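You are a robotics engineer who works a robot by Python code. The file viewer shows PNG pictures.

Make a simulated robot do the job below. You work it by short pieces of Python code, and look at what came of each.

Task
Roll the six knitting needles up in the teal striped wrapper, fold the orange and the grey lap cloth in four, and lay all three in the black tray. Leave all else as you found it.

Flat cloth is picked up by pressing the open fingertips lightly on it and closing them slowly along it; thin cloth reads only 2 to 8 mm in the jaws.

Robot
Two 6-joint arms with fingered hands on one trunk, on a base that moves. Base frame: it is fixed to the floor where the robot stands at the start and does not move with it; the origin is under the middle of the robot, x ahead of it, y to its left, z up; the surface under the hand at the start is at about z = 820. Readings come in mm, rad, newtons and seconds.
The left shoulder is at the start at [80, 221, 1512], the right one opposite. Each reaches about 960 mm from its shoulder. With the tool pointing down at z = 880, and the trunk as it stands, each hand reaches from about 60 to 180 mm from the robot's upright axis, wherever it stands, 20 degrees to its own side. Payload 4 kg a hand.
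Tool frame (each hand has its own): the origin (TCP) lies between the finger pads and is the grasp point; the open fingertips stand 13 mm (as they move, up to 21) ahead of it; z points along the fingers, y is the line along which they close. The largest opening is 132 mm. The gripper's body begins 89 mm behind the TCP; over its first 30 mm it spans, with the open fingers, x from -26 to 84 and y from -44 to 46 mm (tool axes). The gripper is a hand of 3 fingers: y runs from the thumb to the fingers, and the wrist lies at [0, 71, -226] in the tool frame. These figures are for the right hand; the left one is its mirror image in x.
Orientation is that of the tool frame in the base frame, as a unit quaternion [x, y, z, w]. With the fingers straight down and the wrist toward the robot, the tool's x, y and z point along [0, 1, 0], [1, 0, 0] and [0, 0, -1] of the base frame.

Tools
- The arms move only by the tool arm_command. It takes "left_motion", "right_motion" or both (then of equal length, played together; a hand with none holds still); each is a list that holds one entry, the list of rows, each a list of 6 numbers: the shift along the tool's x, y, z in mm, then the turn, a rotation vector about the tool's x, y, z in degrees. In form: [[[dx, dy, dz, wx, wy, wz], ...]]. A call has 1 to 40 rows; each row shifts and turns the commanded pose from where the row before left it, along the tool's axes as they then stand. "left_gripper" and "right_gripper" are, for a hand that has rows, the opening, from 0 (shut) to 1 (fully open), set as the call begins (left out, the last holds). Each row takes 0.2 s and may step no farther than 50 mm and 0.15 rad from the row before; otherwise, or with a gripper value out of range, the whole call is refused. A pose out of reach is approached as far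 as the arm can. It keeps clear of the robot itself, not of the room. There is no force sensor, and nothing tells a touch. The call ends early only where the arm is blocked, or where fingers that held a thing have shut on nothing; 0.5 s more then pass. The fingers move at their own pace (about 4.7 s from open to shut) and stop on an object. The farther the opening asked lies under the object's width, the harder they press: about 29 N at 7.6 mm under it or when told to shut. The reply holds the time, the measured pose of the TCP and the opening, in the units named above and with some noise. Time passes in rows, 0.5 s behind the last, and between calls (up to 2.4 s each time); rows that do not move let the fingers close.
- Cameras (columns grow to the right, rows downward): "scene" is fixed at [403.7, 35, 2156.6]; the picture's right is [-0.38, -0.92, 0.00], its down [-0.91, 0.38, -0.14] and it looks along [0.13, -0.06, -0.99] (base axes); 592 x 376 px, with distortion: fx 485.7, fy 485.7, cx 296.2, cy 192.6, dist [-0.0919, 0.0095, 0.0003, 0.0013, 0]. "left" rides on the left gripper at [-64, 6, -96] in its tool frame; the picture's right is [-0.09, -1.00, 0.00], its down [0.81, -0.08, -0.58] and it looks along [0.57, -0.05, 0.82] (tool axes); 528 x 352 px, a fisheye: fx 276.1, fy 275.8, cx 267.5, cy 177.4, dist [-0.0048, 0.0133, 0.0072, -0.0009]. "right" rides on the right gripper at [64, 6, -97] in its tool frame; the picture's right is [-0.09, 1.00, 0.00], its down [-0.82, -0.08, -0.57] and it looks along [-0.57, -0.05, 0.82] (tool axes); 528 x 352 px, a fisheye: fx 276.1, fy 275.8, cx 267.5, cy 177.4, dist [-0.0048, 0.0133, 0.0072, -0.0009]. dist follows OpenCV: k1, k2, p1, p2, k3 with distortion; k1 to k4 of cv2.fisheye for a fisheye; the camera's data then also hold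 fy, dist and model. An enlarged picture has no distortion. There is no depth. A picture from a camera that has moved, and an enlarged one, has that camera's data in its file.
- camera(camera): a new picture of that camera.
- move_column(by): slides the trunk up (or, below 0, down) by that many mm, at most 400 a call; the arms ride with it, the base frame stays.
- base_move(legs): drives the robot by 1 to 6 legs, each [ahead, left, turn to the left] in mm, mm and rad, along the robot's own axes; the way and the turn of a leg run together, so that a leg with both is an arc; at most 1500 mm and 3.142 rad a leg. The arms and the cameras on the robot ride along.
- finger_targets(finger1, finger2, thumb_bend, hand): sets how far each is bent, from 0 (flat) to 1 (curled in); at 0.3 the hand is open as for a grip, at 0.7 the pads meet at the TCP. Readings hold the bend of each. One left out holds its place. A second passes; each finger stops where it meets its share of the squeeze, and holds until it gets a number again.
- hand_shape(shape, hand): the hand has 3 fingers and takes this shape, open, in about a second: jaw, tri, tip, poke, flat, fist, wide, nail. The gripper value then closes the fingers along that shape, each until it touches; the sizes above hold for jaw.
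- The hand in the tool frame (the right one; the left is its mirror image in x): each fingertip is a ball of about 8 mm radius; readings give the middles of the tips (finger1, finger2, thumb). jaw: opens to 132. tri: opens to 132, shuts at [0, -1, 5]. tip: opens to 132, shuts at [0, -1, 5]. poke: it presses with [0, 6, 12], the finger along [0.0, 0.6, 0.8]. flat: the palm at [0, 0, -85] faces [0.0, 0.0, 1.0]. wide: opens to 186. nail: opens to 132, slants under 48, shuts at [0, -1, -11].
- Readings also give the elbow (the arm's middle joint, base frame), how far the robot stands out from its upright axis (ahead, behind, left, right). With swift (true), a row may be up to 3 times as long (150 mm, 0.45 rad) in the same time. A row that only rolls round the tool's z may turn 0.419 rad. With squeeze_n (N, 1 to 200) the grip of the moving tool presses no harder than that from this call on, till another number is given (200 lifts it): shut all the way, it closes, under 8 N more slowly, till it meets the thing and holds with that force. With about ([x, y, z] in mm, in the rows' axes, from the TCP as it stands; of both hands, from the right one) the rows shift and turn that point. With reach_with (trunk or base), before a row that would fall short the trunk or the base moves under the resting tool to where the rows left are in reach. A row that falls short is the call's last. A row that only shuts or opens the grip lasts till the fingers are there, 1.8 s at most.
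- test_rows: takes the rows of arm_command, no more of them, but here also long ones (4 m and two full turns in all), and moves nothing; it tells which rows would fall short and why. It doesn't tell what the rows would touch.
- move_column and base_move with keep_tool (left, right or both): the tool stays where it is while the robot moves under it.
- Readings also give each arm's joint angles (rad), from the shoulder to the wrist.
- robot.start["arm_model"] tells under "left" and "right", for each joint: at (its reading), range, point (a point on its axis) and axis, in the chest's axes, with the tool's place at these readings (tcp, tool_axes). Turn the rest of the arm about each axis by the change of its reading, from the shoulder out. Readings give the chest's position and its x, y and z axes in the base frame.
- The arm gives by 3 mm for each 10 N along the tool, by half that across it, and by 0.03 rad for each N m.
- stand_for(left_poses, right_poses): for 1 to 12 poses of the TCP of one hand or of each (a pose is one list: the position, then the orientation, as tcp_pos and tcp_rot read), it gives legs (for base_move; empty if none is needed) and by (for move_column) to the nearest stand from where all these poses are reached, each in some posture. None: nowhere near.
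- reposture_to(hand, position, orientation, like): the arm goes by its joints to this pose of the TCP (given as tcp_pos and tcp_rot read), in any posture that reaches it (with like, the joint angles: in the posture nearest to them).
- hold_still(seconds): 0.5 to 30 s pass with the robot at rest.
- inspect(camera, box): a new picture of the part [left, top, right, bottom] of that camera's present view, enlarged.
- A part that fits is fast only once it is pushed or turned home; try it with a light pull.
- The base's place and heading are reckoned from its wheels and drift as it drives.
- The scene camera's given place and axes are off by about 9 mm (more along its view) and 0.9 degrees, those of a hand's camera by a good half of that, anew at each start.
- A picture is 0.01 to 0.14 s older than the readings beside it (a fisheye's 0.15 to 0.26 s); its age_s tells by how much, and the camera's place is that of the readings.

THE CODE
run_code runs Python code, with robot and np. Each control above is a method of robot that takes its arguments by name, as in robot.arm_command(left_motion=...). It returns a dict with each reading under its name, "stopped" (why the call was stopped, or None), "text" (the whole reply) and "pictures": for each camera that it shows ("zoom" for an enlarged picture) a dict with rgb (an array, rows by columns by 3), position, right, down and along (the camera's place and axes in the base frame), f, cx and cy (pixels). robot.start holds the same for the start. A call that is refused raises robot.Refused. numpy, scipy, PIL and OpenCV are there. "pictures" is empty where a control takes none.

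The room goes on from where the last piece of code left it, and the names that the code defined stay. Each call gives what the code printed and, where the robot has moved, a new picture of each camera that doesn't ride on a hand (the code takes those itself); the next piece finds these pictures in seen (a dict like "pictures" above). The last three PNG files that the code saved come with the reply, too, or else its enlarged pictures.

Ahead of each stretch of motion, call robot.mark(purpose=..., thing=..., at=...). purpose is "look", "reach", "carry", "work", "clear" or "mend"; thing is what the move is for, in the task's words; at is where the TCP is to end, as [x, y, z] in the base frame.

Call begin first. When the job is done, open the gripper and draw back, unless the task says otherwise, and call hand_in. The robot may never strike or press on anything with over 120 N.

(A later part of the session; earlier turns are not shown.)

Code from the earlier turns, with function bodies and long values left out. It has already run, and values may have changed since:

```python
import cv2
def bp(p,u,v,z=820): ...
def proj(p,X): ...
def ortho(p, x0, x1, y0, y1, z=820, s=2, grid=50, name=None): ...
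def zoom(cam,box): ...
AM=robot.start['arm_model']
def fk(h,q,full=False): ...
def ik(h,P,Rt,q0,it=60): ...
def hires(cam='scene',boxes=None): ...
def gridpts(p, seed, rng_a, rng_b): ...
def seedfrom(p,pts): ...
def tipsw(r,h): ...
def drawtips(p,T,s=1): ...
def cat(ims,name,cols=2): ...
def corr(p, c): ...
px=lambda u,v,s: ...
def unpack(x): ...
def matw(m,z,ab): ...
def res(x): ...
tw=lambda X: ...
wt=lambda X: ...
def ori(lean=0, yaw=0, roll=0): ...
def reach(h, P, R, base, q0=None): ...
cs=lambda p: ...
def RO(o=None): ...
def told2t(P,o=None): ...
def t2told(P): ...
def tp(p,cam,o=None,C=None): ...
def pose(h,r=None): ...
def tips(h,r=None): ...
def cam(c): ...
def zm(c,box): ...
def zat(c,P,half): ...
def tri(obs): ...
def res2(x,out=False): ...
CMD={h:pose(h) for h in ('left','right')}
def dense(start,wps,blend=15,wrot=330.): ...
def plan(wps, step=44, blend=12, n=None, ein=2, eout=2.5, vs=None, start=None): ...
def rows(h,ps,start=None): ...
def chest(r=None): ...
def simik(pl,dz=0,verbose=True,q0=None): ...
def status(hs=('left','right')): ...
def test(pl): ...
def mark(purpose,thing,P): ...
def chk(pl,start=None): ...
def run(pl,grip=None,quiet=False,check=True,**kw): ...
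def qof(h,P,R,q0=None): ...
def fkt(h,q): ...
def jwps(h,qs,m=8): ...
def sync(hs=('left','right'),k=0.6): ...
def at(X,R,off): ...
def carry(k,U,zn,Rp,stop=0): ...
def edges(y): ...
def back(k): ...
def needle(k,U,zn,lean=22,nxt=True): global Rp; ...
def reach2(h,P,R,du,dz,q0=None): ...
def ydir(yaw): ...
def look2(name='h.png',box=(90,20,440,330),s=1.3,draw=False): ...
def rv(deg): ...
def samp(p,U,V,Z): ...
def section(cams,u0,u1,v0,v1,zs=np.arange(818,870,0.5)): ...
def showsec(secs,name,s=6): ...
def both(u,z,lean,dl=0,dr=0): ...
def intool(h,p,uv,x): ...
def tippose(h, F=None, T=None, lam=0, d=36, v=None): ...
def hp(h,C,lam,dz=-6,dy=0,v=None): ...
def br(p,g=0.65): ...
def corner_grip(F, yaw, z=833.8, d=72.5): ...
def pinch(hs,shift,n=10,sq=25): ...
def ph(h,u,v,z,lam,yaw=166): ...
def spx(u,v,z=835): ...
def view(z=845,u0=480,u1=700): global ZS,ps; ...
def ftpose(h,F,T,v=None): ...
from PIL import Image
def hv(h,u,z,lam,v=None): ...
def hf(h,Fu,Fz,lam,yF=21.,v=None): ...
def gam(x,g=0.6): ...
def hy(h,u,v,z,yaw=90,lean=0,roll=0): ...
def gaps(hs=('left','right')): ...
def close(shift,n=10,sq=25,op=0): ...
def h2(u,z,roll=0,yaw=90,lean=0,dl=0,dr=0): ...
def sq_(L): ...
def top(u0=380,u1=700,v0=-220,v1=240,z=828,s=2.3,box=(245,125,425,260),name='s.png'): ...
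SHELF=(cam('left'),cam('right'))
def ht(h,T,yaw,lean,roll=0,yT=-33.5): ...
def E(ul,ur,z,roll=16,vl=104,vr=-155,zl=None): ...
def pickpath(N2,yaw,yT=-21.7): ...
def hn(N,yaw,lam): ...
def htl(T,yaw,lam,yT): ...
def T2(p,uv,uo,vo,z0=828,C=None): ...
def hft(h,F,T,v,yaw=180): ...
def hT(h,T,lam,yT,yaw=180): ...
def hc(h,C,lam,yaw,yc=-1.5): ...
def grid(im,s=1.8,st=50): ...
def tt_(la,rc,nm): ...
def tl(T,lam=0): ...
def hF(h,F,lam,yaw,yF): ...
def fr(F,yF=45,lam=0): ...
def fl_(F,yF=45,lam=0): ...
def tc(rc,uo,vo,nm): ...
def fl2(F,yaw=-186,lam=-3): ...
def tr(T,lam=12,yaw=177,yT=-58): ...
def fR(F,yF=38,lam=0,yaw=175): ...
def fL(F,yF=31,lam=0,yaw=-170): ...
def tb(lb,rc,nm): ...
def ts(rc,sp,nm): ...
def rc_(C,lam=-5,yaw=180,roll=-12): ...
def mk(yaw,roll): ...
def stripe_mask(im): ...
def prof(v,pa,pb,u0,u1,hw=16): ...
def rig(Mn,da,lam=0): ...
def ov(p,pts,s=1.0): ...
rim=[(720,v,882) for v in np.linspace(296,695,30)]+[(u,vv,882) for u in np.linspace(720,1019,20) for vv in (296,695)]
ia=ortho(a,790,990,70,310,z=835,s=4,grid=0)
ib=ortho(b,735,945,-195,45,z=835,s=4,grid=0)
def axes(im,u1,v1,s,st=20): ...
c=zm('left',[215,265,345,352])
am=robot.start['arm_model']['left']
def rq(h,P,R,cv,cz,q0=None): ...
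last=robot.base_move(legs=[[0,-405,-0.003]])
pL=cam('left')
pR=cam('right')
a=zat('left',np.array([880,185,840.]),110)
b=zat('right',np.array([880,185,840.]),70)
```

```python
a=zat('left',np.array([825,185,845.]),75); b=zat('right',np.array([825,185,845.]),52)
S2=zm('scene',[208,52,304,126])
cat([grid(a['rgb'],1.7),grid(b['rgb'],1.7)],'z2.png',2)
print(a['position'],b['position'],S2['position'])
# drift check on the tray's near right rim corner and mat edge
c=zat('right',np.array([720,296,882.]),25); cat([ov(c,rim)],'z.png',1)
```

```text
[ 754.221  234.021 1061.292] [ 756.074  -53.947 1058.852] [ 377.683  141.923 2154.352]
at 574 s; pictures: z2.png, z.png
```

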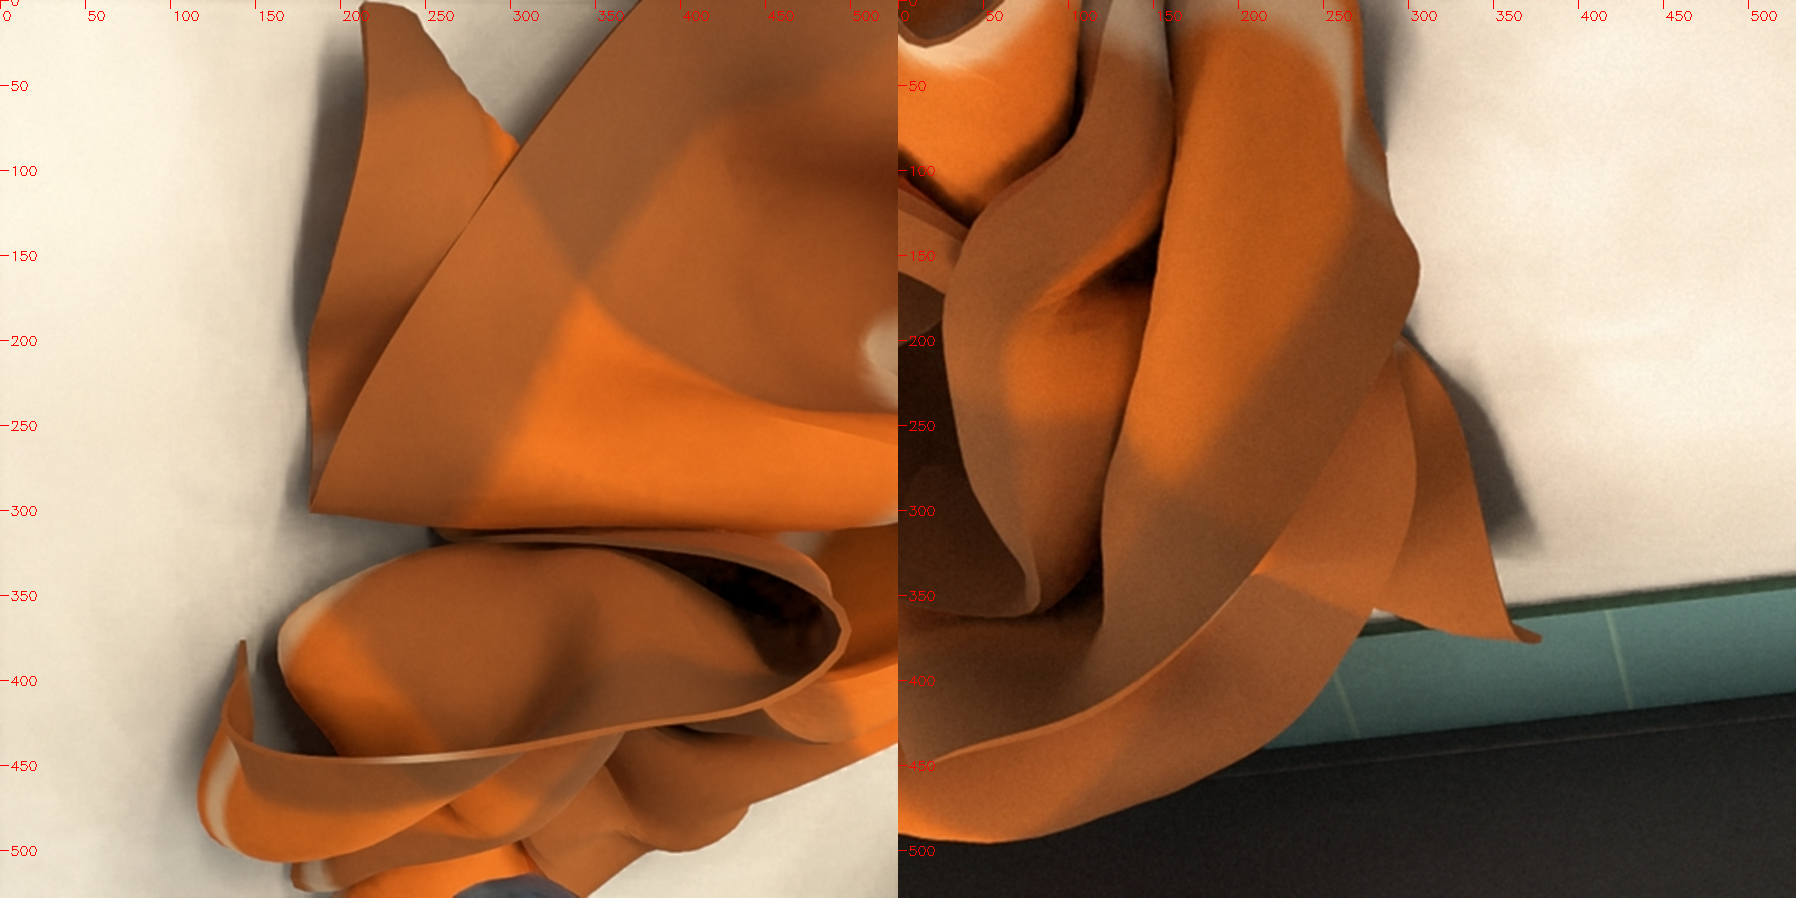

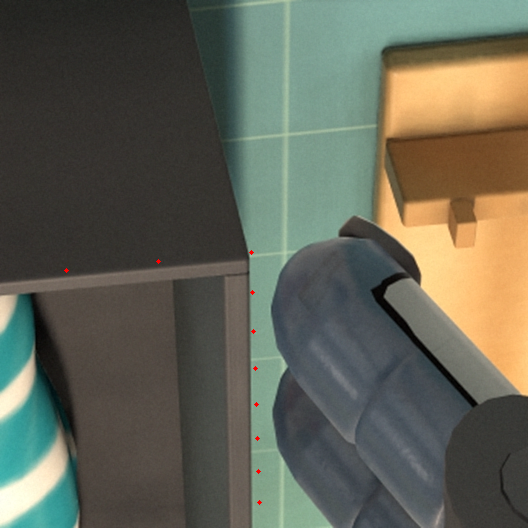

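```python
def t3(nm,la=None,rb=None,sc=None,z0=835):
    obs=[]
    if la: obs.append((a,(la[0]/1.7,la[1]/1.7)))
    if rb: obs.append((b,((rb[0]-898)/1.7,rb[1]/1.7)))
    if sc: obs.append((S2,tuple(np.ravel(proj(S2,np.array([sc[0],sc[1],z0],float))))))
    r=tri(obs); print(nm,r[0].round(1),np.round(r[1],1)); return r[0]
t3('A',(363,5),(1540,640),(811,252)); t3('A lr',(363,5),(1540,640))
t3('A band edge',(365,112),(1497,560)); t3('A other',(420,22),(1440,635),(821,252)); t3('A band2',(485,115),(1380,610),(837,240))
t3('fold D',(311,512),None,(821,184))
t3('B',(243,640),None,(813,153)); t3('B bend',(222,720),(1418,265)); t3('B bend sc',(228,725),(1418,265),(816,149))
t3('wall white',(420,758),(1215,618),(852,161)); t3('loop',(848,628),(935,765),(906,187))
t3('bulge right',(290,862),(1290,-5),(826,108))
t3('inner fold tip',(280,640),None,(823,160))
for z in (830,840,850,860,870): print(z,bp(a,235/1.7,755/1.7,z).round(0),bp(a,200/1.7,810/1.7,z).round(0),bp(a,340/1.7,808/1.7,z).round(0),bp(a,310/1.7,370/1.7,z).round(0))
```

```text
A [809.2 254.4 836.3] [2.6 2.  2.8]
A lr [809.2 255.4 835.4] [2.2 2.2]
A band edge [814.6 243.5 827.5] [2. 2.]
A other [822.6 253.9 832.3] [5.9 6.  1.8]
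A band2 [833.6 243.4 834.3] [4.5 3.  4.8]
fold D [818.8 184.8 832.1] [1.1 3.1]
B [816.8 154.1 812.2] [1.3 3.7]
B bend [807.6 151.1 849.3] [1.9 1.9]
B bend sc [808.5 150.2 850.3] [1.7 0.8 2.7]
wall white [831.5 163.  891.7] [5.  4.9 2.8]
loop [881.6 188.6 891.7] [1.4 0.7 3.9]
bulge right [825.2 114.2 833.8] [5.1 5.3 6.3]
inner fold tip [819.5 160.8 831.3] [1.7 4.6]
830 [815. 137. 830.] [810. 124. 830.] [839. 127. 830.] [812. 207. 830.]
840 [812. 141. 840.] [807. 128. 840.] [835. 132. 840.] [810. 209. 840.]
850 [809. 145. 850.] [805. 133. 850.] [832. 136. 850.] [807. 210. 850.]
860 [807. 149. 860.] [803. 138. 860.] [828. 141. 860.] [805. 211. 860.]
870 [804. 153. 870.] [800. 143. 870.] [824. 145. 870.] [802. 212. 870.]
at 574 s; pictures: none, as the robot has not moved
```

```python
b=zat('right',np.array([855,100,838.]),30); a=zat('left',np.array([850,100,838.]),32); S2=zm('scene',[262,78,300,116])
cat([grid(a['rgb'],1.7),grid(b['rgb'],1.7)],'z2.png',2)
Image.fromarray(axes(ortho(S2,815,915,70,150,z=835,s=8,grid=0),915,150,8,10)).save('o.png')
```

```text
at 574 s; pictures: z2.png, o.png
```

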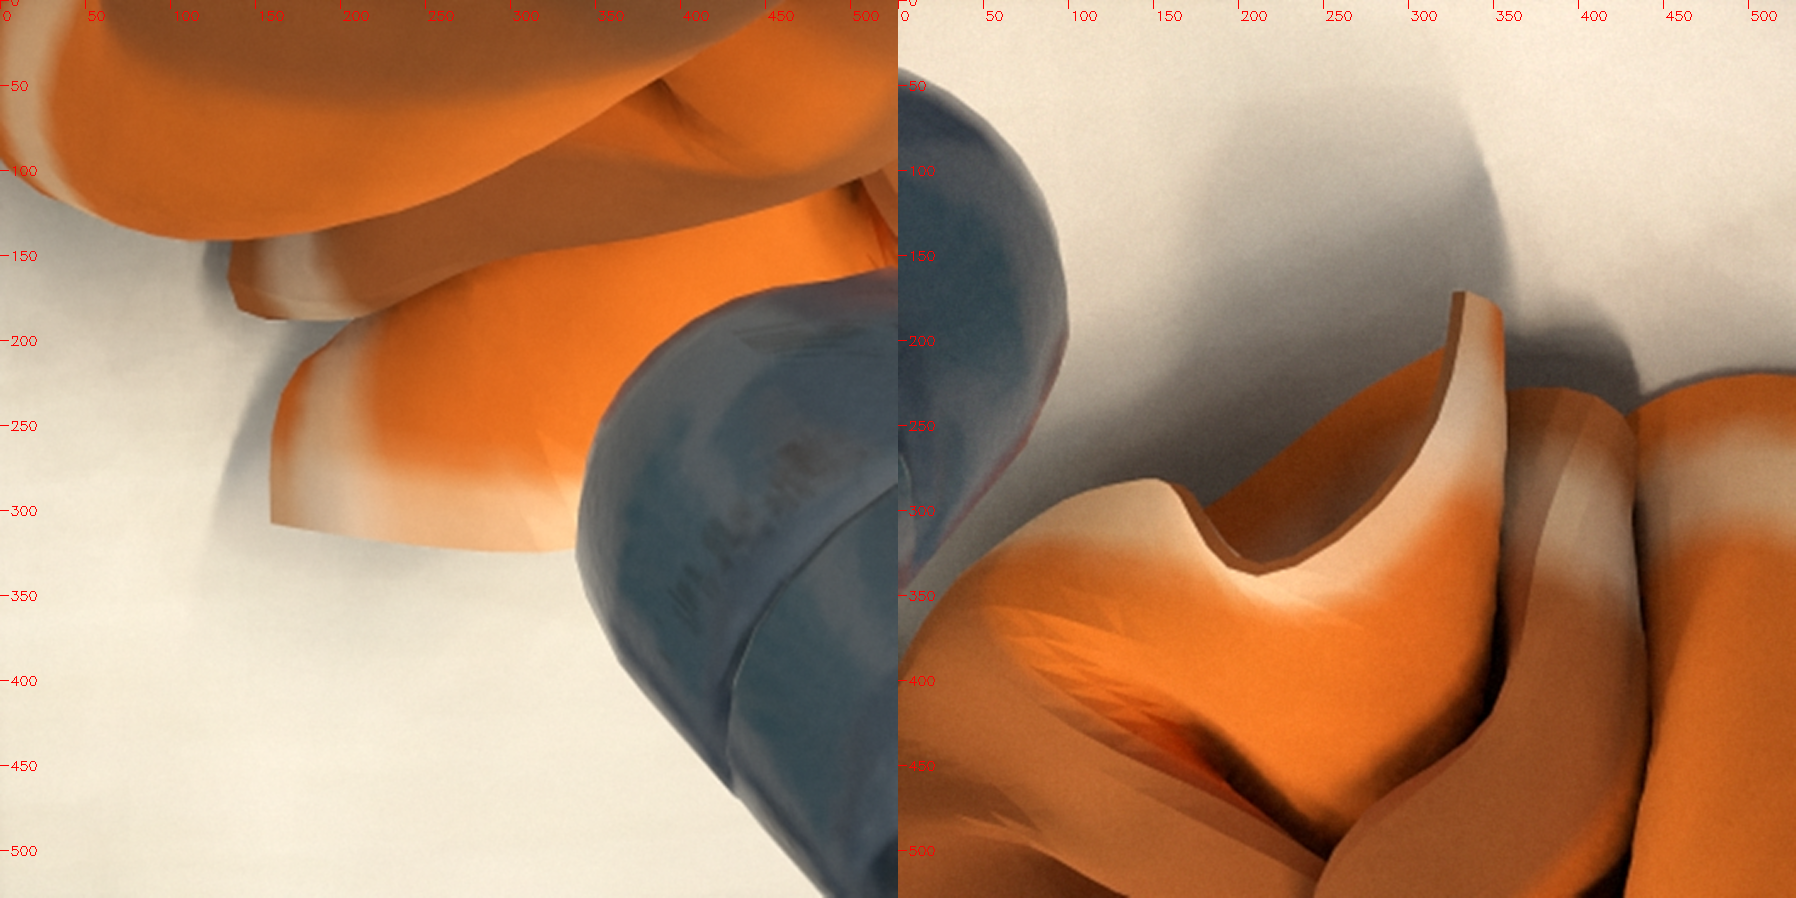

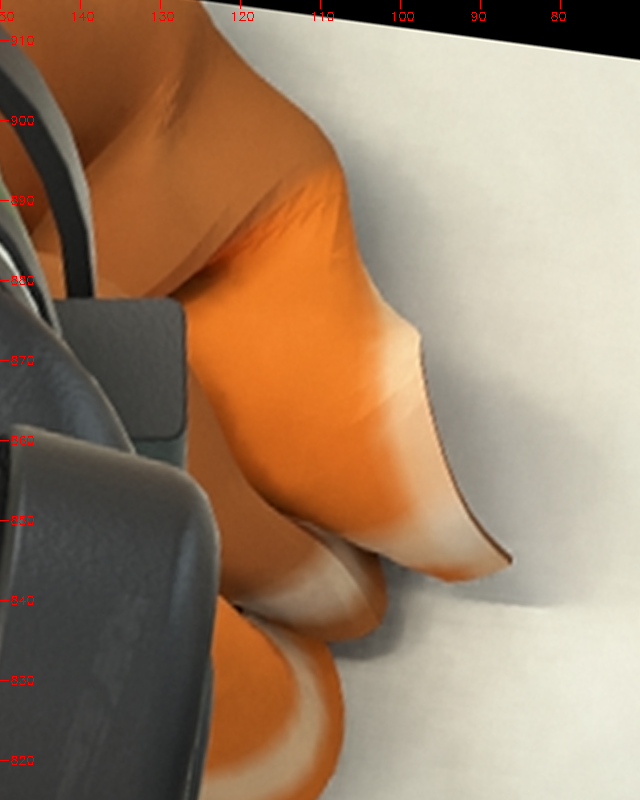

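```python
t3('C',(271,522),(1459,292),(845,86)); t3('C lr',(271,522),(1459,292)); t3('C ls',(271,522),None,(845,86)); t3('C rs',None,(1459,292),(845,86))
t3('inner L corner',(375,472),(1487,488),(849,99)); t3('inner L ls',(375,472),None,(849,99))
t3('edge peak',None,(1250,570),(865,96)); t3('edge bend',None,(1160,480),(873,98)); t3('edge far',None,(1005,548),(880,104))
t3('near edge bulge',(272,425),(1503,312),(842.5,94)); t3('valley',None,(1335,850),(868,124))
```

```text
C [843.2  88.1 832.8] [2.6 1.7 3.3]
C lr [842.8  88.7 832.6] [2.1 2.1]
C ls [843.9  85.6 827.3] [1.3 3.6]
C rs [843.4  86.1 837.4] [0.2 0.7]
inner L corner [844.2 100.8 843.5] [0.9 0.4 2.3]
inner L ls [845.5  99.  839.7] [0.6 1.7]
edge peak [859.   96.4 856.4] [0.7 1.8]
edge bend [871.8  98.  840.1] [0.3 0.7]
edge far [884.6 102.4 840.4] [2.3 6.5]
near edge bulge [842.6  94.6 827.4] [2.3 1.4 2.6]
valley [861.  124.  858.9] [0.6 1.8]
at 574 s; pictures: none, as the robot has not moved
```

```python
for cz in (1406,1340,1290):
    for yaw,lam,roll in ((90,45,25),(100,45,20),(105,40,15),(100,45,30),(115,45,10)):
        P,R=ht('right',(859,111,842),yaw,lam,roll,yT=-26)
        q,e=rq('right',P,R,105,cz,np.array([0.2,0.5,0,0.8,1.2,-1.2,-1.5]))
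        print(cz,yaw,lam,roll,round(e,1),q.round(2),'z',R[:,2].round(2),'y',R[:,1].round(2),'x',R[:,0].round(2))
```

```text
1406 90 45 25 12.2 [-0.23  0.81  0.    0.54 -0.04 -1.02 -1.02] z [ 0.42  0.64 -0.64] y [0.   0.71 0.71] x [-0.91  0.3  -0.3 ]
1406 100 45 20 32.7 [-0.2   0.8   0.    0.6   0.03 -1.12 -1.3 ] z [ 0.22  0.71 -0.66] y [-0.12  0.7   0.71] x [-0.97  0.07 -0.24]
1406 105 40 15 53.4 [-0.21  0.88  0.    0.51 -0.01 -1.19 -1.45] z [ 0.09  0.67 -0.74] y [-0.2   0.74  0.64] x [-0.98 -0.09 -0.2 ]
1406 100 45 30 11.0 [-0.22  1.08  0.    0.03 -0.   -0.64 -1.17] z [ 0.39  0.69 -0.61] y [-0.12  0.7   0.71] x [-0.91  0.2  -0.35]
1406 115 45 10 89.2 [-0.17  0.93  0.    0.43  0.1  -1.25 -1.73] z [-0.14  0.7  -0.7 ] y [-0.3   0.64  0.71] x [-0.94 -0.3  -0.12]
1340 90 45 25 0.0 [-0.23  0.84  0.    0.65 -0.04 -1.17 -1.03] z [ 0.42  0.64 -0.64] y [0.   0.71 0.71] x [-0.91  0.3  -0.3 ]
1340 100 45 20 7.8 [-0.2   1.25  0.    0.03  0.06 -0.83 -1.34] z [ 0.22  0.71 -0.66] y [-0.12  0.7   0.71] x [-0.97  0.07 -0.24]
1340 105 40 15 29.9 [-0.21  1.    0.    0.43 -0.01 -1.23 -1.45] z [ 0.09  0.67 -0.74] y [-0.2   0.74  0.64] x [-0.98 -0.09 -0.2 ]
1340 100 45 30 0.1 [-0.22  0.81  0.    0.69 -0.   -1.11 -1.17] z [ 0.39  0.69 -0.61] y [-0.12  0.7   0.71] x [-0.91  0.2  -0.35]
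1340 115 45 10 63.8 [-0.17  0.99  0.    0.48  0.1  -1.35 -1.72] z [-0.14  0.7  -0.7 ] y [-0.3   0.64  0.71] x [-0.94 -0.3  -0.12]
1290 90 45 25 0.1 [-0.23  0.82  0.    0.85 -0.04 -1.34 -1.04] z [ 0.42  0.64 -0.64] y [0.   0.71 0.71] x [-0.91  0.3  -0.3 ]
1290 100 45 20 0.0 [-0.2   0.98  0.    0.54  0.05 -1.26 -1.32] z [ 0.22  0.71 -0.66] y [-0.12  0.7   0.71] x [-0.97  0.07 -0.24]
1290 105 40 15 10.0 [-0.21  1.06  0.    0.43 -0.01 -1.3  -1.45] z [ 0.09  0.67 -0.74] y [-0.2   0.74  0.64] x [-0.98 -0.09 -0.2 ]
1290 100 45 30 0.0 [-0.22  0.79  0.    0.88 -0.   -1.28 -1.17] z [ 0.39  0.69 -0.61] y [-0.12  0.7   0.71] x [-0.91  0.2  -0.35]
1290 115 45 10 46.8 [-0.17  1.01  0.    0.55  0.1  -1.45 -1.71] z [-0.14  0.7  -0.7 ] y [-0.3   0.64  0.71] x [-0.94 -0.3  -0.12]
at 574 s; pictures: none, as the robot has not moved
```

```python
dzc=76
pre=ht('right',np.array([850,68,858+dzc]),90,45,25,yT=-21.5)
wr=[hy('right',800,30,975,135,22,10),pre]
wl=[hy('left',700,250,1030,150,10,0),hy('left',620,310,1085,105,25,0)]
mark('reach','the orange lap cloth, raised corner',[860,126,858])
pl=plan({'left':wl,'right':wr},step=26,blend=15)
print(len(pl['left'])); simik(pl)
run(pl,{'left':30,'right':26})
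last=robot.move_column(by=-dzc); print(last['stopped'])
for h in CMD: CMD[h]=pose(h)
status(); print(tips('right'))
pR=cam('right'); pL=cam('left'); cat([pL['rgb'],pR['rgb']],'f.png',2)
c=zm('right',[170,70,370,270]); S2=zm('scene',[250,70,320,130]); cat([drawtips(c,tips('right'),1.4),S2['rgb']],'z.png',2)
```

```text
26
left n 26 max err 80.1 at 25 qmin [-0.26  0.55  0.    1.29 -0.34 -2.01 -2.86] qmax [ 0.03  0.6   0.    1.83 -0.19 -1.22 -2.09] dq 0.05
right n 26 max err 0.1 at 24 qmin [-0.23  0.61  0.    0.83 -0.24 -1.41 -2.8 ] qmax [-0.15  0.88  0.    1.29 -0.02 -1.24 -1.11] dq 0.08
left hand would fall short row 20, 21, 22, 23, 24, 25 (row 20: joint 5 at its end (1 is at the shoulder); short by 9.0 mm and 0.052 rad; the last pose is in reach with the trunk moved by 150.0 mm; with reach_with the robot looks for a place from which the rows are in reach)
Traceback (most recent call last):
  File "code219", line 8, in <module>
    run(pl,{'left':30,'right':26})
    ~~~^^^^^^^^^^^^^^^^^^^^^^^^^^^
  File "code16", line 11, in run
    if check and not chk(pl): raise RuntimeError('would fall short')
                              ^^^^^^^^^^^^^^^^^^^^^^^^^^^^^^^^^^^^^^
RuntimeError: would fall short
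at 574 s; pictures: scene
```

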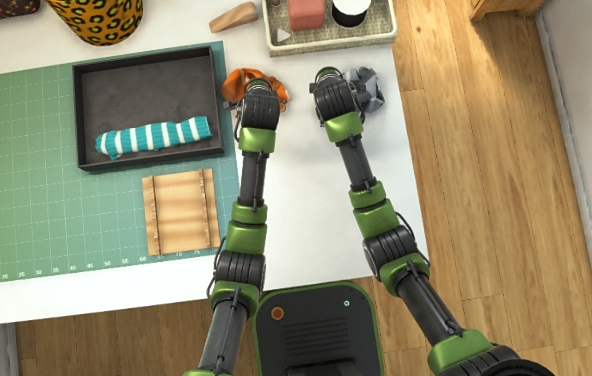

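```python
def oz(z,y):
    z=np.array(z,float); z/=np.linalg.norm(z); y=np.array(y,float); y-=z*(y@z); y/=np.linalg.norm(y); return np.c_[np.cross(y,z),y,z]
def rq2(h,P,R,cv,cz):
    c=np.array([61.,cv,cz]); out=[]
    for q5 in (-0.3,0.8,-1.3):
        for q7 in (-2.6,-1.2,0.3):
            q,e=ik(h,np.array(P,float)-c,R,np.array([-0.2,0.4,0,1.4,q5,-1.1,q7]),100)
            out.append((round(e,1),q))
            if e<1 and q[5]<0: return out[-1]
    return min(out,key=lambda x:x[0])
for cz in (1330,1430,1530):
    print('chest',cz)
    for nm,h,P,R in [('hang','right',(680,40,1250),ori(-40,180)),('hang2','right',(680,40,1250),ori(20,130,45)),
        ('Lgrip','left',(680,130,930),oz((0.45,-0.8,-0.35),(1,0,0))),('Lgrip2','left',(680,130,930),oz((0.7,-0.6,-0.4),(1,1,0))),('Lwait','left',(640,270,990),oz((0.6,-0.5,-0.6),(0.7,-0.7,1))),
        ('near hi','right',(430,105,1190),ori(45,90,0)),('near hi r30','right',(430,105,1190),ori(45,90,30)),('near hi 120','right',(430,105,1190),ori(30,120,30)),('near hi 135','right',(430,105,1170),ori(0,135,40)),
        ('far hi','left',(740,105,1190),ori(30,-90,30)),('far hi 2','left',(740,105,1190),ori(20,-110,45)),
        ('near lo','right',(420,30,840),ori(30,90,10)),('far lo','left',(730,30,840),ori(10,-90,20)),('near lo b','right',(420,190,840),ori(10,90,10)),('far lo b','left',(730,190,840),ori(30,-90,20))]:
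        e,q=rq2(h,P,R,105,cz); print('  ',nm,e,q.round(2))
```

```text
chest 1330
   hang 7.9 [-0.42  0.65  0.    2.24 -0.42 -1.52 -3.  ]
   hang2 25.2 [-0.39  1.68  0.    0.05 -0.71 -2.01 -2.54]
   Lgrip 0.0 [ 0.04  0.34  0.    1.43  1.21 -1.9   0.19]
   Lgrip2 0.0 [-0.02  0.15  0.    1.69  1.22 -1.54  0.55]
   Lwait 42.4 [ 0.07  0.23  0.    2.1   0.14 -2.01 -0.72]
   near hi 321.4 [-0.01  0.83  0.    2.34  1.89 -2.01  0.34]
   near hi r30 343.1 [-0.03  0.85  0.    1.91  1.9  -2.01 -0.01]
   near hi 120 311.5 [-0.62  1.07  0.    1.79 -1.53 -2.01 -3.  ]
   near hi 135 145.4 [-0.85  0.81  0.    1.72 -1.74 -2.01  2.99]
   far hi 73.3 [-0.36  0.89  0.    1.72 -0.46 -2.01 -1.26]
   far hi 2 0.2 [-0.37  0.75  0.    1.88 -0.48 -1.96 -1.48]
   near lo 59.4 [-0.29 -0.06  0.    2.09 -0.17 -2.01 -1.47]
   far lo 0.0 [-0.57  0.69  0.    0.97 -0.61 -1.7  -0.92]
   near lo b 137.1 [-0.82  0.28  0.    1.73 -0.39 -2.01 -1.08]
   far lo b 0.0 [-0.17  0.41  0.    1.43 -0.24 -1.61 -1.23]
chest 1430
   hang 0.1 [-0.43  0.39  0.    2.24 -0.44 -1.28 -2.93]
   hang2 48.1 [-0.39  1.32  0.    0.5  -0.75 -2.01 -2.62]
   Lgrip 0.1 [ 0.04  0.36  0.    1.12  1.13 -1.79 -0.1 ]
   Lgrip2 0.0 [-0.02  0.14  0.    1.41  1.24 -1.44  0.28]
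   Lwait 0.0 [ 0.07  0.1   0.    1.94  0.13 -1.85 -0.76]
   near hi 304.9 [-0.09  0.45  0.    2.57  0.91 -2.01 -0.54]
   near hi r30 339.0 [-0.03  0.6   0.    2.14  1.36 -2.01 -0.54]
   near hi 120 284.6 [-0.62  0.82  0.    1.8  -1.09 -2.01 -2.82]
   near hi 135 148.1 [-0.85  0.63  0.    1.7  -1.48 -2.01 -2.96]
   far hi 19.2 [-0.36  0.69  0.    1.72 -0.4  -2.01 -1.16]
   far hi 2 0.0 [-0.37  0.55  0.    1.87 -0.45 -1.77 -1.37]
   near lo 0.0 [-0.29 -0.12  0.    1.84 -0.14 -1.9  -1.41]
   far lo 0.0 [-0.57  0.81  0.    0.46 -0.62 -1.37 -0.69]
   near lo b 41.6 [-0.81  0.23  0.    1.44 -0.3  -2.01 -0.94]
   far lo b 0.0 [-0.17  0.41  0.    1.15 -0.25 -1.33 -1.16]
chest 1530
   hang 0.0 [-0.43  0.18  0.    2.15 -0.5  -1.01 -2.78]
   hang2 0.2 [-0.39  1.26  0.    0.34 -0.67 -1.99 -2.45]
   Lgrip 0.2 [ 0.04  0.56  0.    0.46  1.09 -1.58 -0.51]
   Lgrip2 0.0 [-0.02  0.24  0.    0.98  1.3  -1.34 -0.05]
   Lwait 0.0 [ 0.07  0.04  0.    1.71  0.12 -1.57 -0.8 ]
   near hi 150.4 [-0.35  0.1   0.    2.44  0.14 -2.01 -1.1 ]
   near hi r30 255.0 [-0.25  0.38  0.    2.13  0.42 -2.01 -1.29]
   near hi 120 221.7 [-0.58  0.54  0.    1.83 -0.54 -2.01 -2.29]
   near hi 135 128.0 [-0.85  0.48  0.    1.62 -1.19 -2.01 -2.6 ]
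   far hi 0.1 [-0.36  0.53  0.    1.65 -0.37 -1.87 -1.07]
   far hi 2 0.0 [-0.37  0.4   0.    1.78 -0.45 -1.55 -1.27]
   near lo 0.0 [-0.29 -0.09  0.    1.52 -0.13 -1.61 -1.37]
   far lo 54.5 [-0.57  0.71  0.    0.43 -0.58 -1.26 -0.65]
   near lo b 0.0 [-0.81  0.28  0.    1.07 -0.26 -1.84 -0.85]
   far lo b 0.0 [-0.17  0.54  0.    0.62 -0.3  -0.95 -1.05]
at 574 s; pictures: none, as the robot has not moved
```

```python
print(type(SHELF), len(SHELF))
it=list(SHELF.values()) if isinstance(SHELF,dict) else list(SHELF)
for p in it: print(p['position'],np.round(p['along'],2),p['rgb'].shape)
cat([grid(p['rgb'],1.5) for p in it],'z2.png',2)
```

```text
<class 'tuple'> 2
[205.471 134.411 919.223] [ 0.72 -0.07 -0.69] (352, 528, 3)
[ 206.669 -124.343  914.354] [ 0.72  0.08 -0.69] (352, 528, 3)
at 574 s; pictures: z2.png
```

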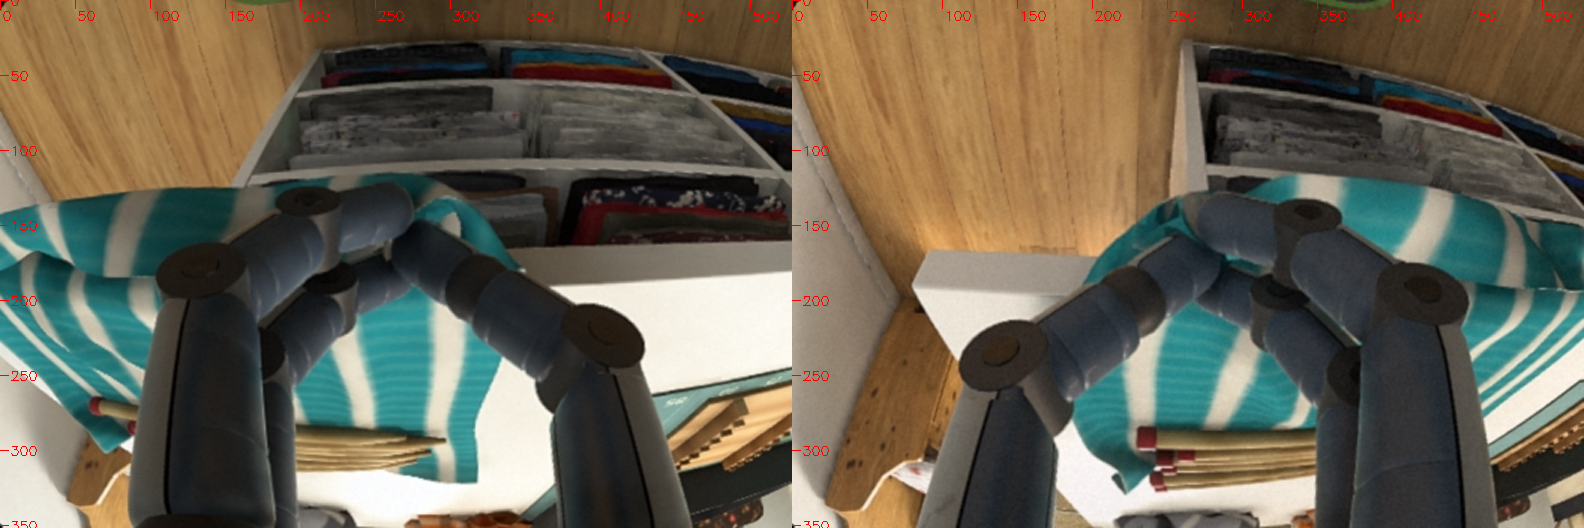

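```python
status()
S=cam('scene')
from PIL import Image
Image.fromarray(S['rgb']).resize((1184,752),Image.LANCZOS).save('sc_full.png')
```

```text
left P [768.9 172.4 964.1] err [0. 0. 0.] rerr [0. 0. 0.] w 73.8 tips [[-11.5, 44.8, 5.7], [11.7, 44.6, 4.2], [-0.7, -45.5, 3.5]] q [-0.267, 0.59, 0.0, 1.312, -0.188, -1.22, -2.866]
right P [770.2   7.8 965.6] err [0. 0. 0.] rerr [0. 0. 0.] w 74.1 tips [[12.2, 45.8, 5.4], [-11.9, 44.8, 4.8], [-0.2, -45.9, 4.2]] q [-0.232, 0.586, 0.0, 1.325, -0.216, -1.243, -2.824]
t 574.3 stopped None chest z 1406.4
at 574 s; pictures: sc_full.png
```

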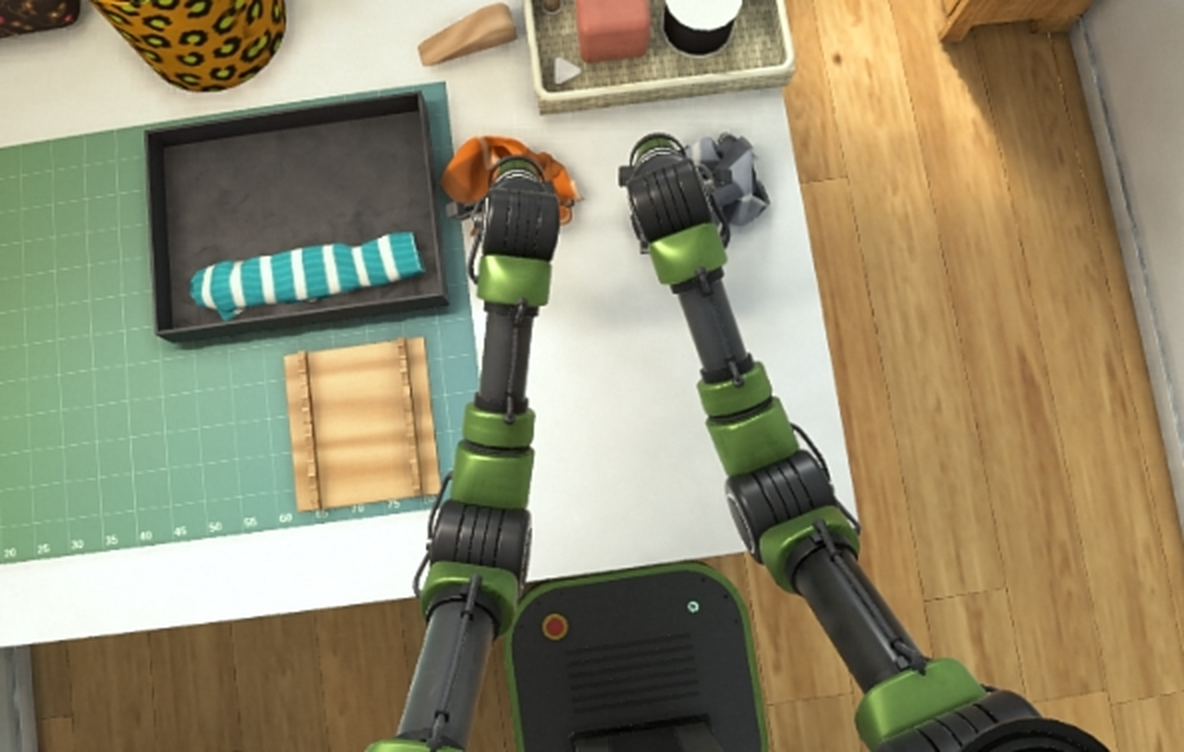

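```python
np.set_printoptions(precision=2,suppress=True)
def show(nm,PR):
    P,R=PR
    M=R.as_matrix() if hasattr(R,'as_matrix') else R
    print(nm,type(R).__name__,np.round(P,1),'x',M[:,0],'y',M[:,1],'z',M[:,2])
show('ori00',(np.zeros(3),ori(0,0)))
show('ori30,0',(np.zeros(3),ori(30,0)))
show('ori30,90',(np.zeros(3),ori(30,90)))
show('ori-40,180',(np.zeros(3),ori(-40,180)))
show('hyR',hy('right',800,30,975,135,22,10))
show('hyL',hy('left',800,30,975,135,22,10))
show('ht',ht('right',(861,111,841),90,45,25,yT=-21.5))
show('cur R',pose('right'))
show('cur L',pose('left'))
look2('h.png')
```

```text
ori00 ndarray [0. 0. 0.] x [0. 1. 0.] y [1. 0. 0.] z [ 0.  0. -1.]
ori30,0 ndarray [0. 0. 0.] x [0. 1. 0.] y [0.87 0.   0.5 ] z [ 0.5   0.   -0.87]
ori30,90 ndarray [0. 0. 0.] x [-1.  0.  0.] y [0.   0.87 0.5 ] z [ 0.    0.5  -0.87]
ori-40,180 ndarray [0. 0. 0.] x [-0. -1.  0.] y [-0.77  0.   -0.64] z [ 0.64 -0.   -0.77]
hyR ndarray [800.  30. 975.] x [-0.74 -0.65 -0.16] y [-0.66  0.66  0.37] z [-0.14  0.38 -0.91]
hyL ndarray [800.  30. 975.] x [ 0.74 -0.65  0.16] y [-0.66 -0.66  0.37] z [-0.14 -0.38 -0.91]
ht ndarray [859.3 123.6 858.8] x [-0.91  0.3  -0.3 ] y [0.   0.71 0.71] z [ 0.42  0.64 -0.64]
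cur R ndarray [770.2   7.8 965.6] x [-0.09 -1.    0.  ] y [-1.    0.09 -0.  ] z [ 0. -0. -1.]
cur L ndarray [768.9 172.4 964.1] x [ 0.01 -1.   -0.  ] y [-1.   -0.01 -0.01] z [ 0.01  0.   -1.  ]
at 574 s; pictures: h.png
```

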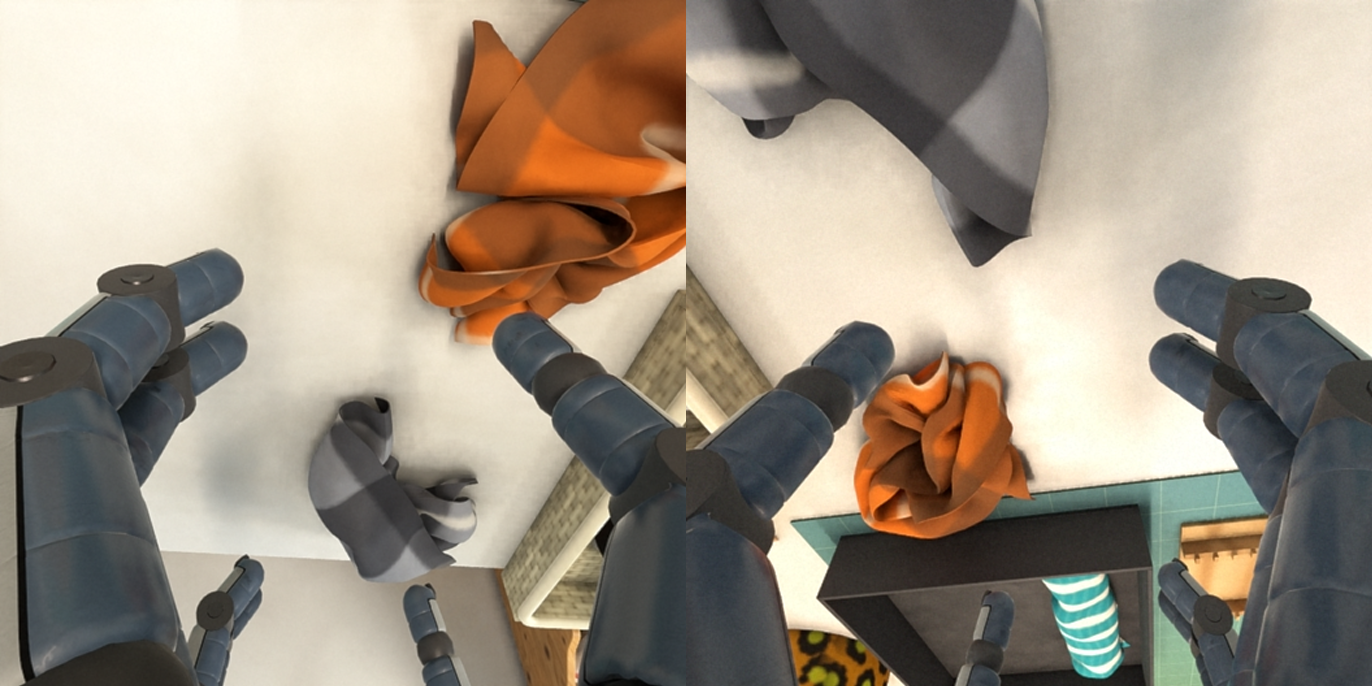

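```python
a=zat('left',(860,150,850),95); b=zat('right',(860,150,850),55)
ia=Image.fromarray(a['rgb']); ib=Image.fromarray(b['rgb'])
print(ia.size,ib.size)
ia=ia.rotate(180).resize((ia.width*2,ia.height*2),Image.LANCZOS); ib=ib.rotate(180).resize((ib.width*2,ib.height*2),Image.LANCZOS)
cat([ia,ib],'z1.png')
```

```text
(528, 528) (528, 528)
Traceback (most recent call last):
  File "code224", line 5, in <module>
    cat([ia,ib],'z1.png')
    ~~~^^^^^^^^^^^^^^^^^^
  File "code5", line 50, in cat
    h=max(i.shape[0] for i in ims); w=max(i.shape[1] for i in ims); rows=(len(ims)+cols-1)//cols
  File "code5", line 50, in <genexpr>
    h=max(i.shape[0] for i in ims); w=max(i.shape[1] for i in ims); rows=(len(ims)+cols-1)//cols
          ^^^^^^^
AttributeError: 'Image' object has no attribute 'shape'. Did you mean: 'save'?
at 574 s; pictures: 1083_zoom.png, 1085_zoom.png
```

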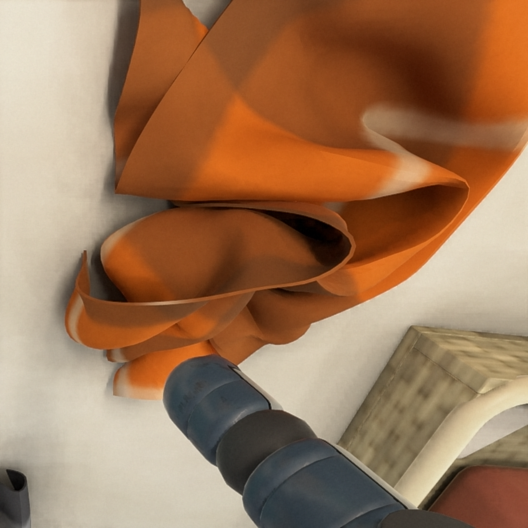

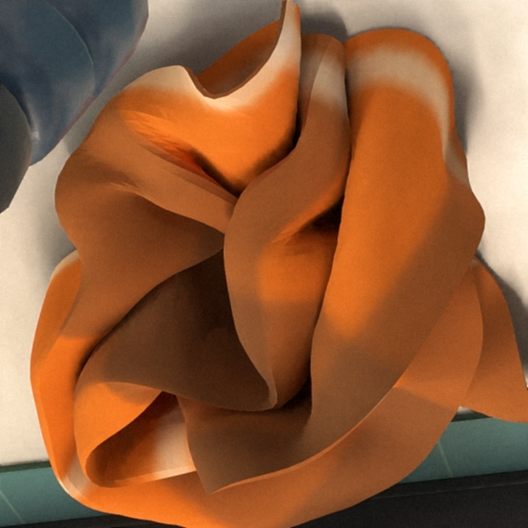

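```python
CMD['left']=pose('left'); CMD['right']=pose('right')
Pg,Rg=ht('right',(850,68,858),90,45,25,yT=-21.5)
print(Pg)
for cand in [(700,270,1050,130,20,0),(690,290,1040,120,25,0),(690,290,1040,110,30,0),(680,290,1030,100,35,0),(660,290,1020,100,35,0),(680,290,1030,90,40,0),(680,290,1030,120,25,20),(680,290,1030,120,25,-20),(680,290,1030,100,35,20)]:
    P,R=hy('left',*cand)
    try:
        pl=plan({'right':[hy('right',800,30,975,135,22,10),(Pg+[0,0,76],Rg)],'left':[(P,R)]})
        print(cand,'z',R[:,2],'y',R[:,1]); print('  ',chk(pl))
    except Exception as e:
        print(cand,'ERR',str(e)[:200])
```

```text
[848.31  80.64 875.77]
(700, 270, 1050, 130, 20, 0) ERR setting an array element with a sequence. The requested array has an inhomogeneous shape after 1 dimensions. The detected shape was (2,) + inhomogeneous part.
(690, 290, 1040, 120, 25, 0) ERR setting an array element with a sequence. The requested array has an inhomogeneous shape after 1 dimensions. The detected shape was (2,) + inhomogeneous part.
(690, 290, 1040, 110, 30, 0) ERR setting an array element with a sequence. The requested array has an inhomogeneous shape after 1 dimensions. The detected shape was (2,) + inhomogeneous part.
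(680, 290, 1030, 100, 35, 0) ERR setting an array element with a sequence. The requested array has an inhomogeneous shape after 1 dimensions. The detected shape was (2,) + inhomogeneous part.
(660, 290, 1020, 100, 35, 0) ERR setting an array element with a sequence. The requested array has an inhomogeneous shape after 1 dimensions. The detected shape was (2,) + inhomogeneous part.
(680, 290, 1030, 90, 40, 0) ERR setting an array element with a sequence. The requested array has an inhomogeneous shape after 1 dimensions. The detected shape was (2,) + inhomogeneous part.
(680, 290, 1030, 120, 25, 20) ERR setting an array element with a sequence. The requested array has an inhomogeneous shape after 1 dimensions. The detected shape was (2,) + inhomogeneous part.
(680, 290, 1030, 120, 25, -20) ERR setting an array element with a sequence. The requested array has an inhomogeneous shape after 1 dimensions. The detected shape was (2,) + inhomogeneous part.
(680, 290, 1030, 100, 35, 20) ERR setting an array element with a sequence. The requested array has an inhomogeneous shape after 1 dimensions. The detected shape was (2,) + inhomogeneous part.
at 574 s; pictures: none, as the robot has not moved
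```

```python
import traceback
P,R=hy('left',690,290,1040,120,25,0)
try:
    pl=plan({'right':[hy('right',800,30,975,135,22,10),(Pg+[0,0,76],Rg)],'left':[(P,R)]})
    print(type(pl), {k:type(v) for k,v in pl.items()})
    print(chk(pl))
except Exception as e:
    traceback.print_exc()
```

```text
Traceback (most recent call last):
  File "code226", line 4, in <module>
    pl=plan({'right':[hy('right',800,30,975,135,22,10),(Pg+[0,0,76],Rg)],'left':[(P,R)]})
  File "code14", line 13, in plan
    seg=np.max([np.diff(d[2]) for d in D.values()],0)
ValueError: setting an array element with a sequence. The requested array has an inhomogeneous shape after 1 dimensions. The detected shape was (2,) + inhomogeneous part.
at 574 s; pictures: none, as the robot has not moved
```

```python
def mid(A,B,t=.5):
    from scipy.spatial.transform import Rotation as Ro, Slerp
    s=Slerp([0,1],Ro.from_matrix(np.array([A[1],B[1]])))
    return (np.array(A[0])*(1-t)+np.array(B[0])*t, s(t).as_matrix())
for cand in [(700,270,1050,130,20,0),(690,290,1040,120,25,0),(690,290,1040,110,30,0),(680,290,1030,100,35,0),(660,290,1020,100,35,0),(680,290,1030,90,40,0),(680,290,1030,120,25,20),(680,290,1030,120,25,-20),(680,290,1030,100,35,20)]:
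    P,R=hy('left',*cand)
    try:
        pl=plan({'right':[hy('right',800,30,975,135,22,10),(Pg+[0,0,76],Rg)],'left':[mid(CMD['left'],(P,R),.55),(P,R)]})
        print(cand,'z',R[:,2],'y',R[:,1]); print('  ',chk(pl))
    except Exception as e:
        print(cand,'ERR',str(e)[:200])
```

```text
(700, 270, 1050, 130, 20, 0) z [-0.22 -0.26 -0.94] y [-0.6  -0.72  0.34]
   True
(690, 290, 1040, 120, 25, 0) z [-0.21 -0.37 -0.91] y [-0.45 -0.78  0.42]
   True
(690, 290, 1040, 110, 30, 0) z [-0.17 -0.47 -0.87] y [-0.3  -0.81  0.5 ]
left hand would fall short row 16 (row 16: joint 5 at its end (1 is at the shoulder); short by 3.0 mm and 0.017 rad; the last pose is in reach with the trunk moved by 50.0 mm; with reach_with the robot looks for a place from which the rows are in reach)
   False
(680, 290, 1030, 100, 35, 0) z [-0.1  -0.56 -0.82] y [-0.14 -0.81  0.57]
left hand would fall short row 15, 16 (row 15: joint 5 at its end (1 is at the shoulder); short by 6.0 mm and 0.035 rad; the last pose is in reach with the trunk moved by 50.0 mm; with reach_with the robot looks for a place from which the rows are in reach)
   False
(660, 290, 1020, 100, 35, 0) z [-0.1  -0.56 -0.82] y [-0.14 -0.81  0.57]
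left hand would fall short row 15, 16 (row 15: joint 5 at its end (1 is at the shoulder); short by 9.0 mm and 0.07 rad; the last pose is in reach with the trunk moved by 50.0 mm; with reach_with the robot looks for a place from which the rows are in reach)
   False
(680, 290, 1030, 90, 40, 0) z [ 0.   -0.64 -0.77] y [ 0.   -0.77  0.64]
left hand would fall short row 15, 16 (row 15: joint 5 at its end (1 is at the shoulder); short by 11.0 mm and 0.087 rad; the last pose is in reach with the trunk moved by 50.0 mm; with reach_with the robot looks for a place from which the rows are in reach)
   False
(680, 290, 1030, 120, 25, 20) z [ 0.1  -0.51 -0.85] y [-0.45 -0.78  0.42]
   True
(680, 290, 1030, 120, 25, -20) z [-0.49 -0.17 -0.85] y [-0.45 -0.78  0.42]
left hand would fall short row 17 (row 17: joint 5 at its end (1 is at the shoulder); short by 4.0 mm and 0.017 rad; the last pose is in reach with the trunk moved by 50.0 mm; with reach_with the robot looks for a place from which the rows are in reach)
   False
(680, 290, 1030, 100, 35, 20) z [ 0.24 -0.59 -0.77] y [-0.14 -0.81  0.57]
   True
at 574 s; pictures: scene
```

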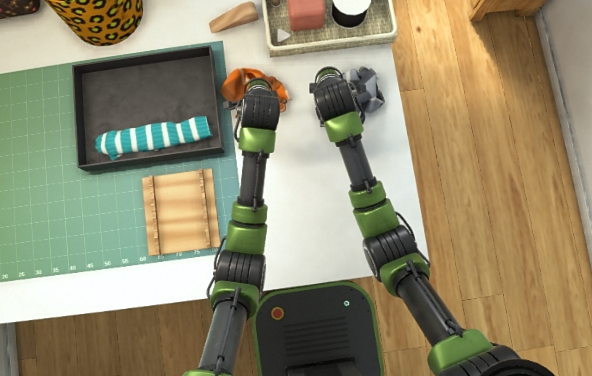

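```python
P,R=hy('left',680,290,1030,120,25,20)
pl=plan({'right':[hy('right',800,30,975,135,22,10),(Pg+[0,0,76],Rg)],'left':[mid(CMD['left'],(P,R),.55),(P,R)]})
mark('reach','orange lap cloth',Pg)
run(pl,{'right':26,'left':60})
last=robot.move_column(by=-76); CMD['left']=pose('left'); CMD['right']=pose('right')
status()
print(tips('right'))
look2('h2.png',box=(60,0,470,352),s=1.6)
```

```text
right P [848.3  79.3 952. ] err [-0.  -1.4  0.2] rerr [0.1 0.2 0.3] w 26.1 tips [[12.3, 20.8, 4.9], [-11.9, 20.3, 5.2], [-0.1, -21.8, 3.5]] q [-0.166, 0.726, 0.0, 0.948, -0.014, -1.342, -1.11]
left P [ 680.4  288.3 1030.1] err [ 0.4 -1.7  0.1] rerr [-0.1 -0.1 -0. ] w 59.7 tips [[-12.0, 37.8, 4.9], [12.2, 38.3, 4.8], [0.4, -38.9, 4.4]] q [0.054, 0.422, 0.0, 1.791, -0.093, -1.824, -1.998]
t 578.1 stopped None chest z 1406.4
left P [680.2 288.1 954.6] err [0. 0. 0.] rerr [0. 0. 0.] w 59.7 tips [[-12.0, 37.8, 4.9], [12.2, 38.3, 4.8], [0.4, -38.9, 4.4]] q [0.054, 0.422, 0.0, 1.792, -0.093, -1.826, -1.998]
right P [848.5  78.8 876.2] err [0. 0. 0.] rerr [0. 0. 0.] w 26.1 tips [[12.3, 20.8, 4.9], [-11.9, 20.3, 5.2], [-0.1, -21.8, 3.5]] q [-0.166, 0.726, 0.0, 0.949, -0.014, -1.344, -1.11]
t 579.5 stopped None chest z 1330.2
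[[839.43 100.3  884.16]
 [861.51  92.94 890.78]
 [850.1   65.66 858.54]]
at 580 s; pictures: scene, h2.png
```

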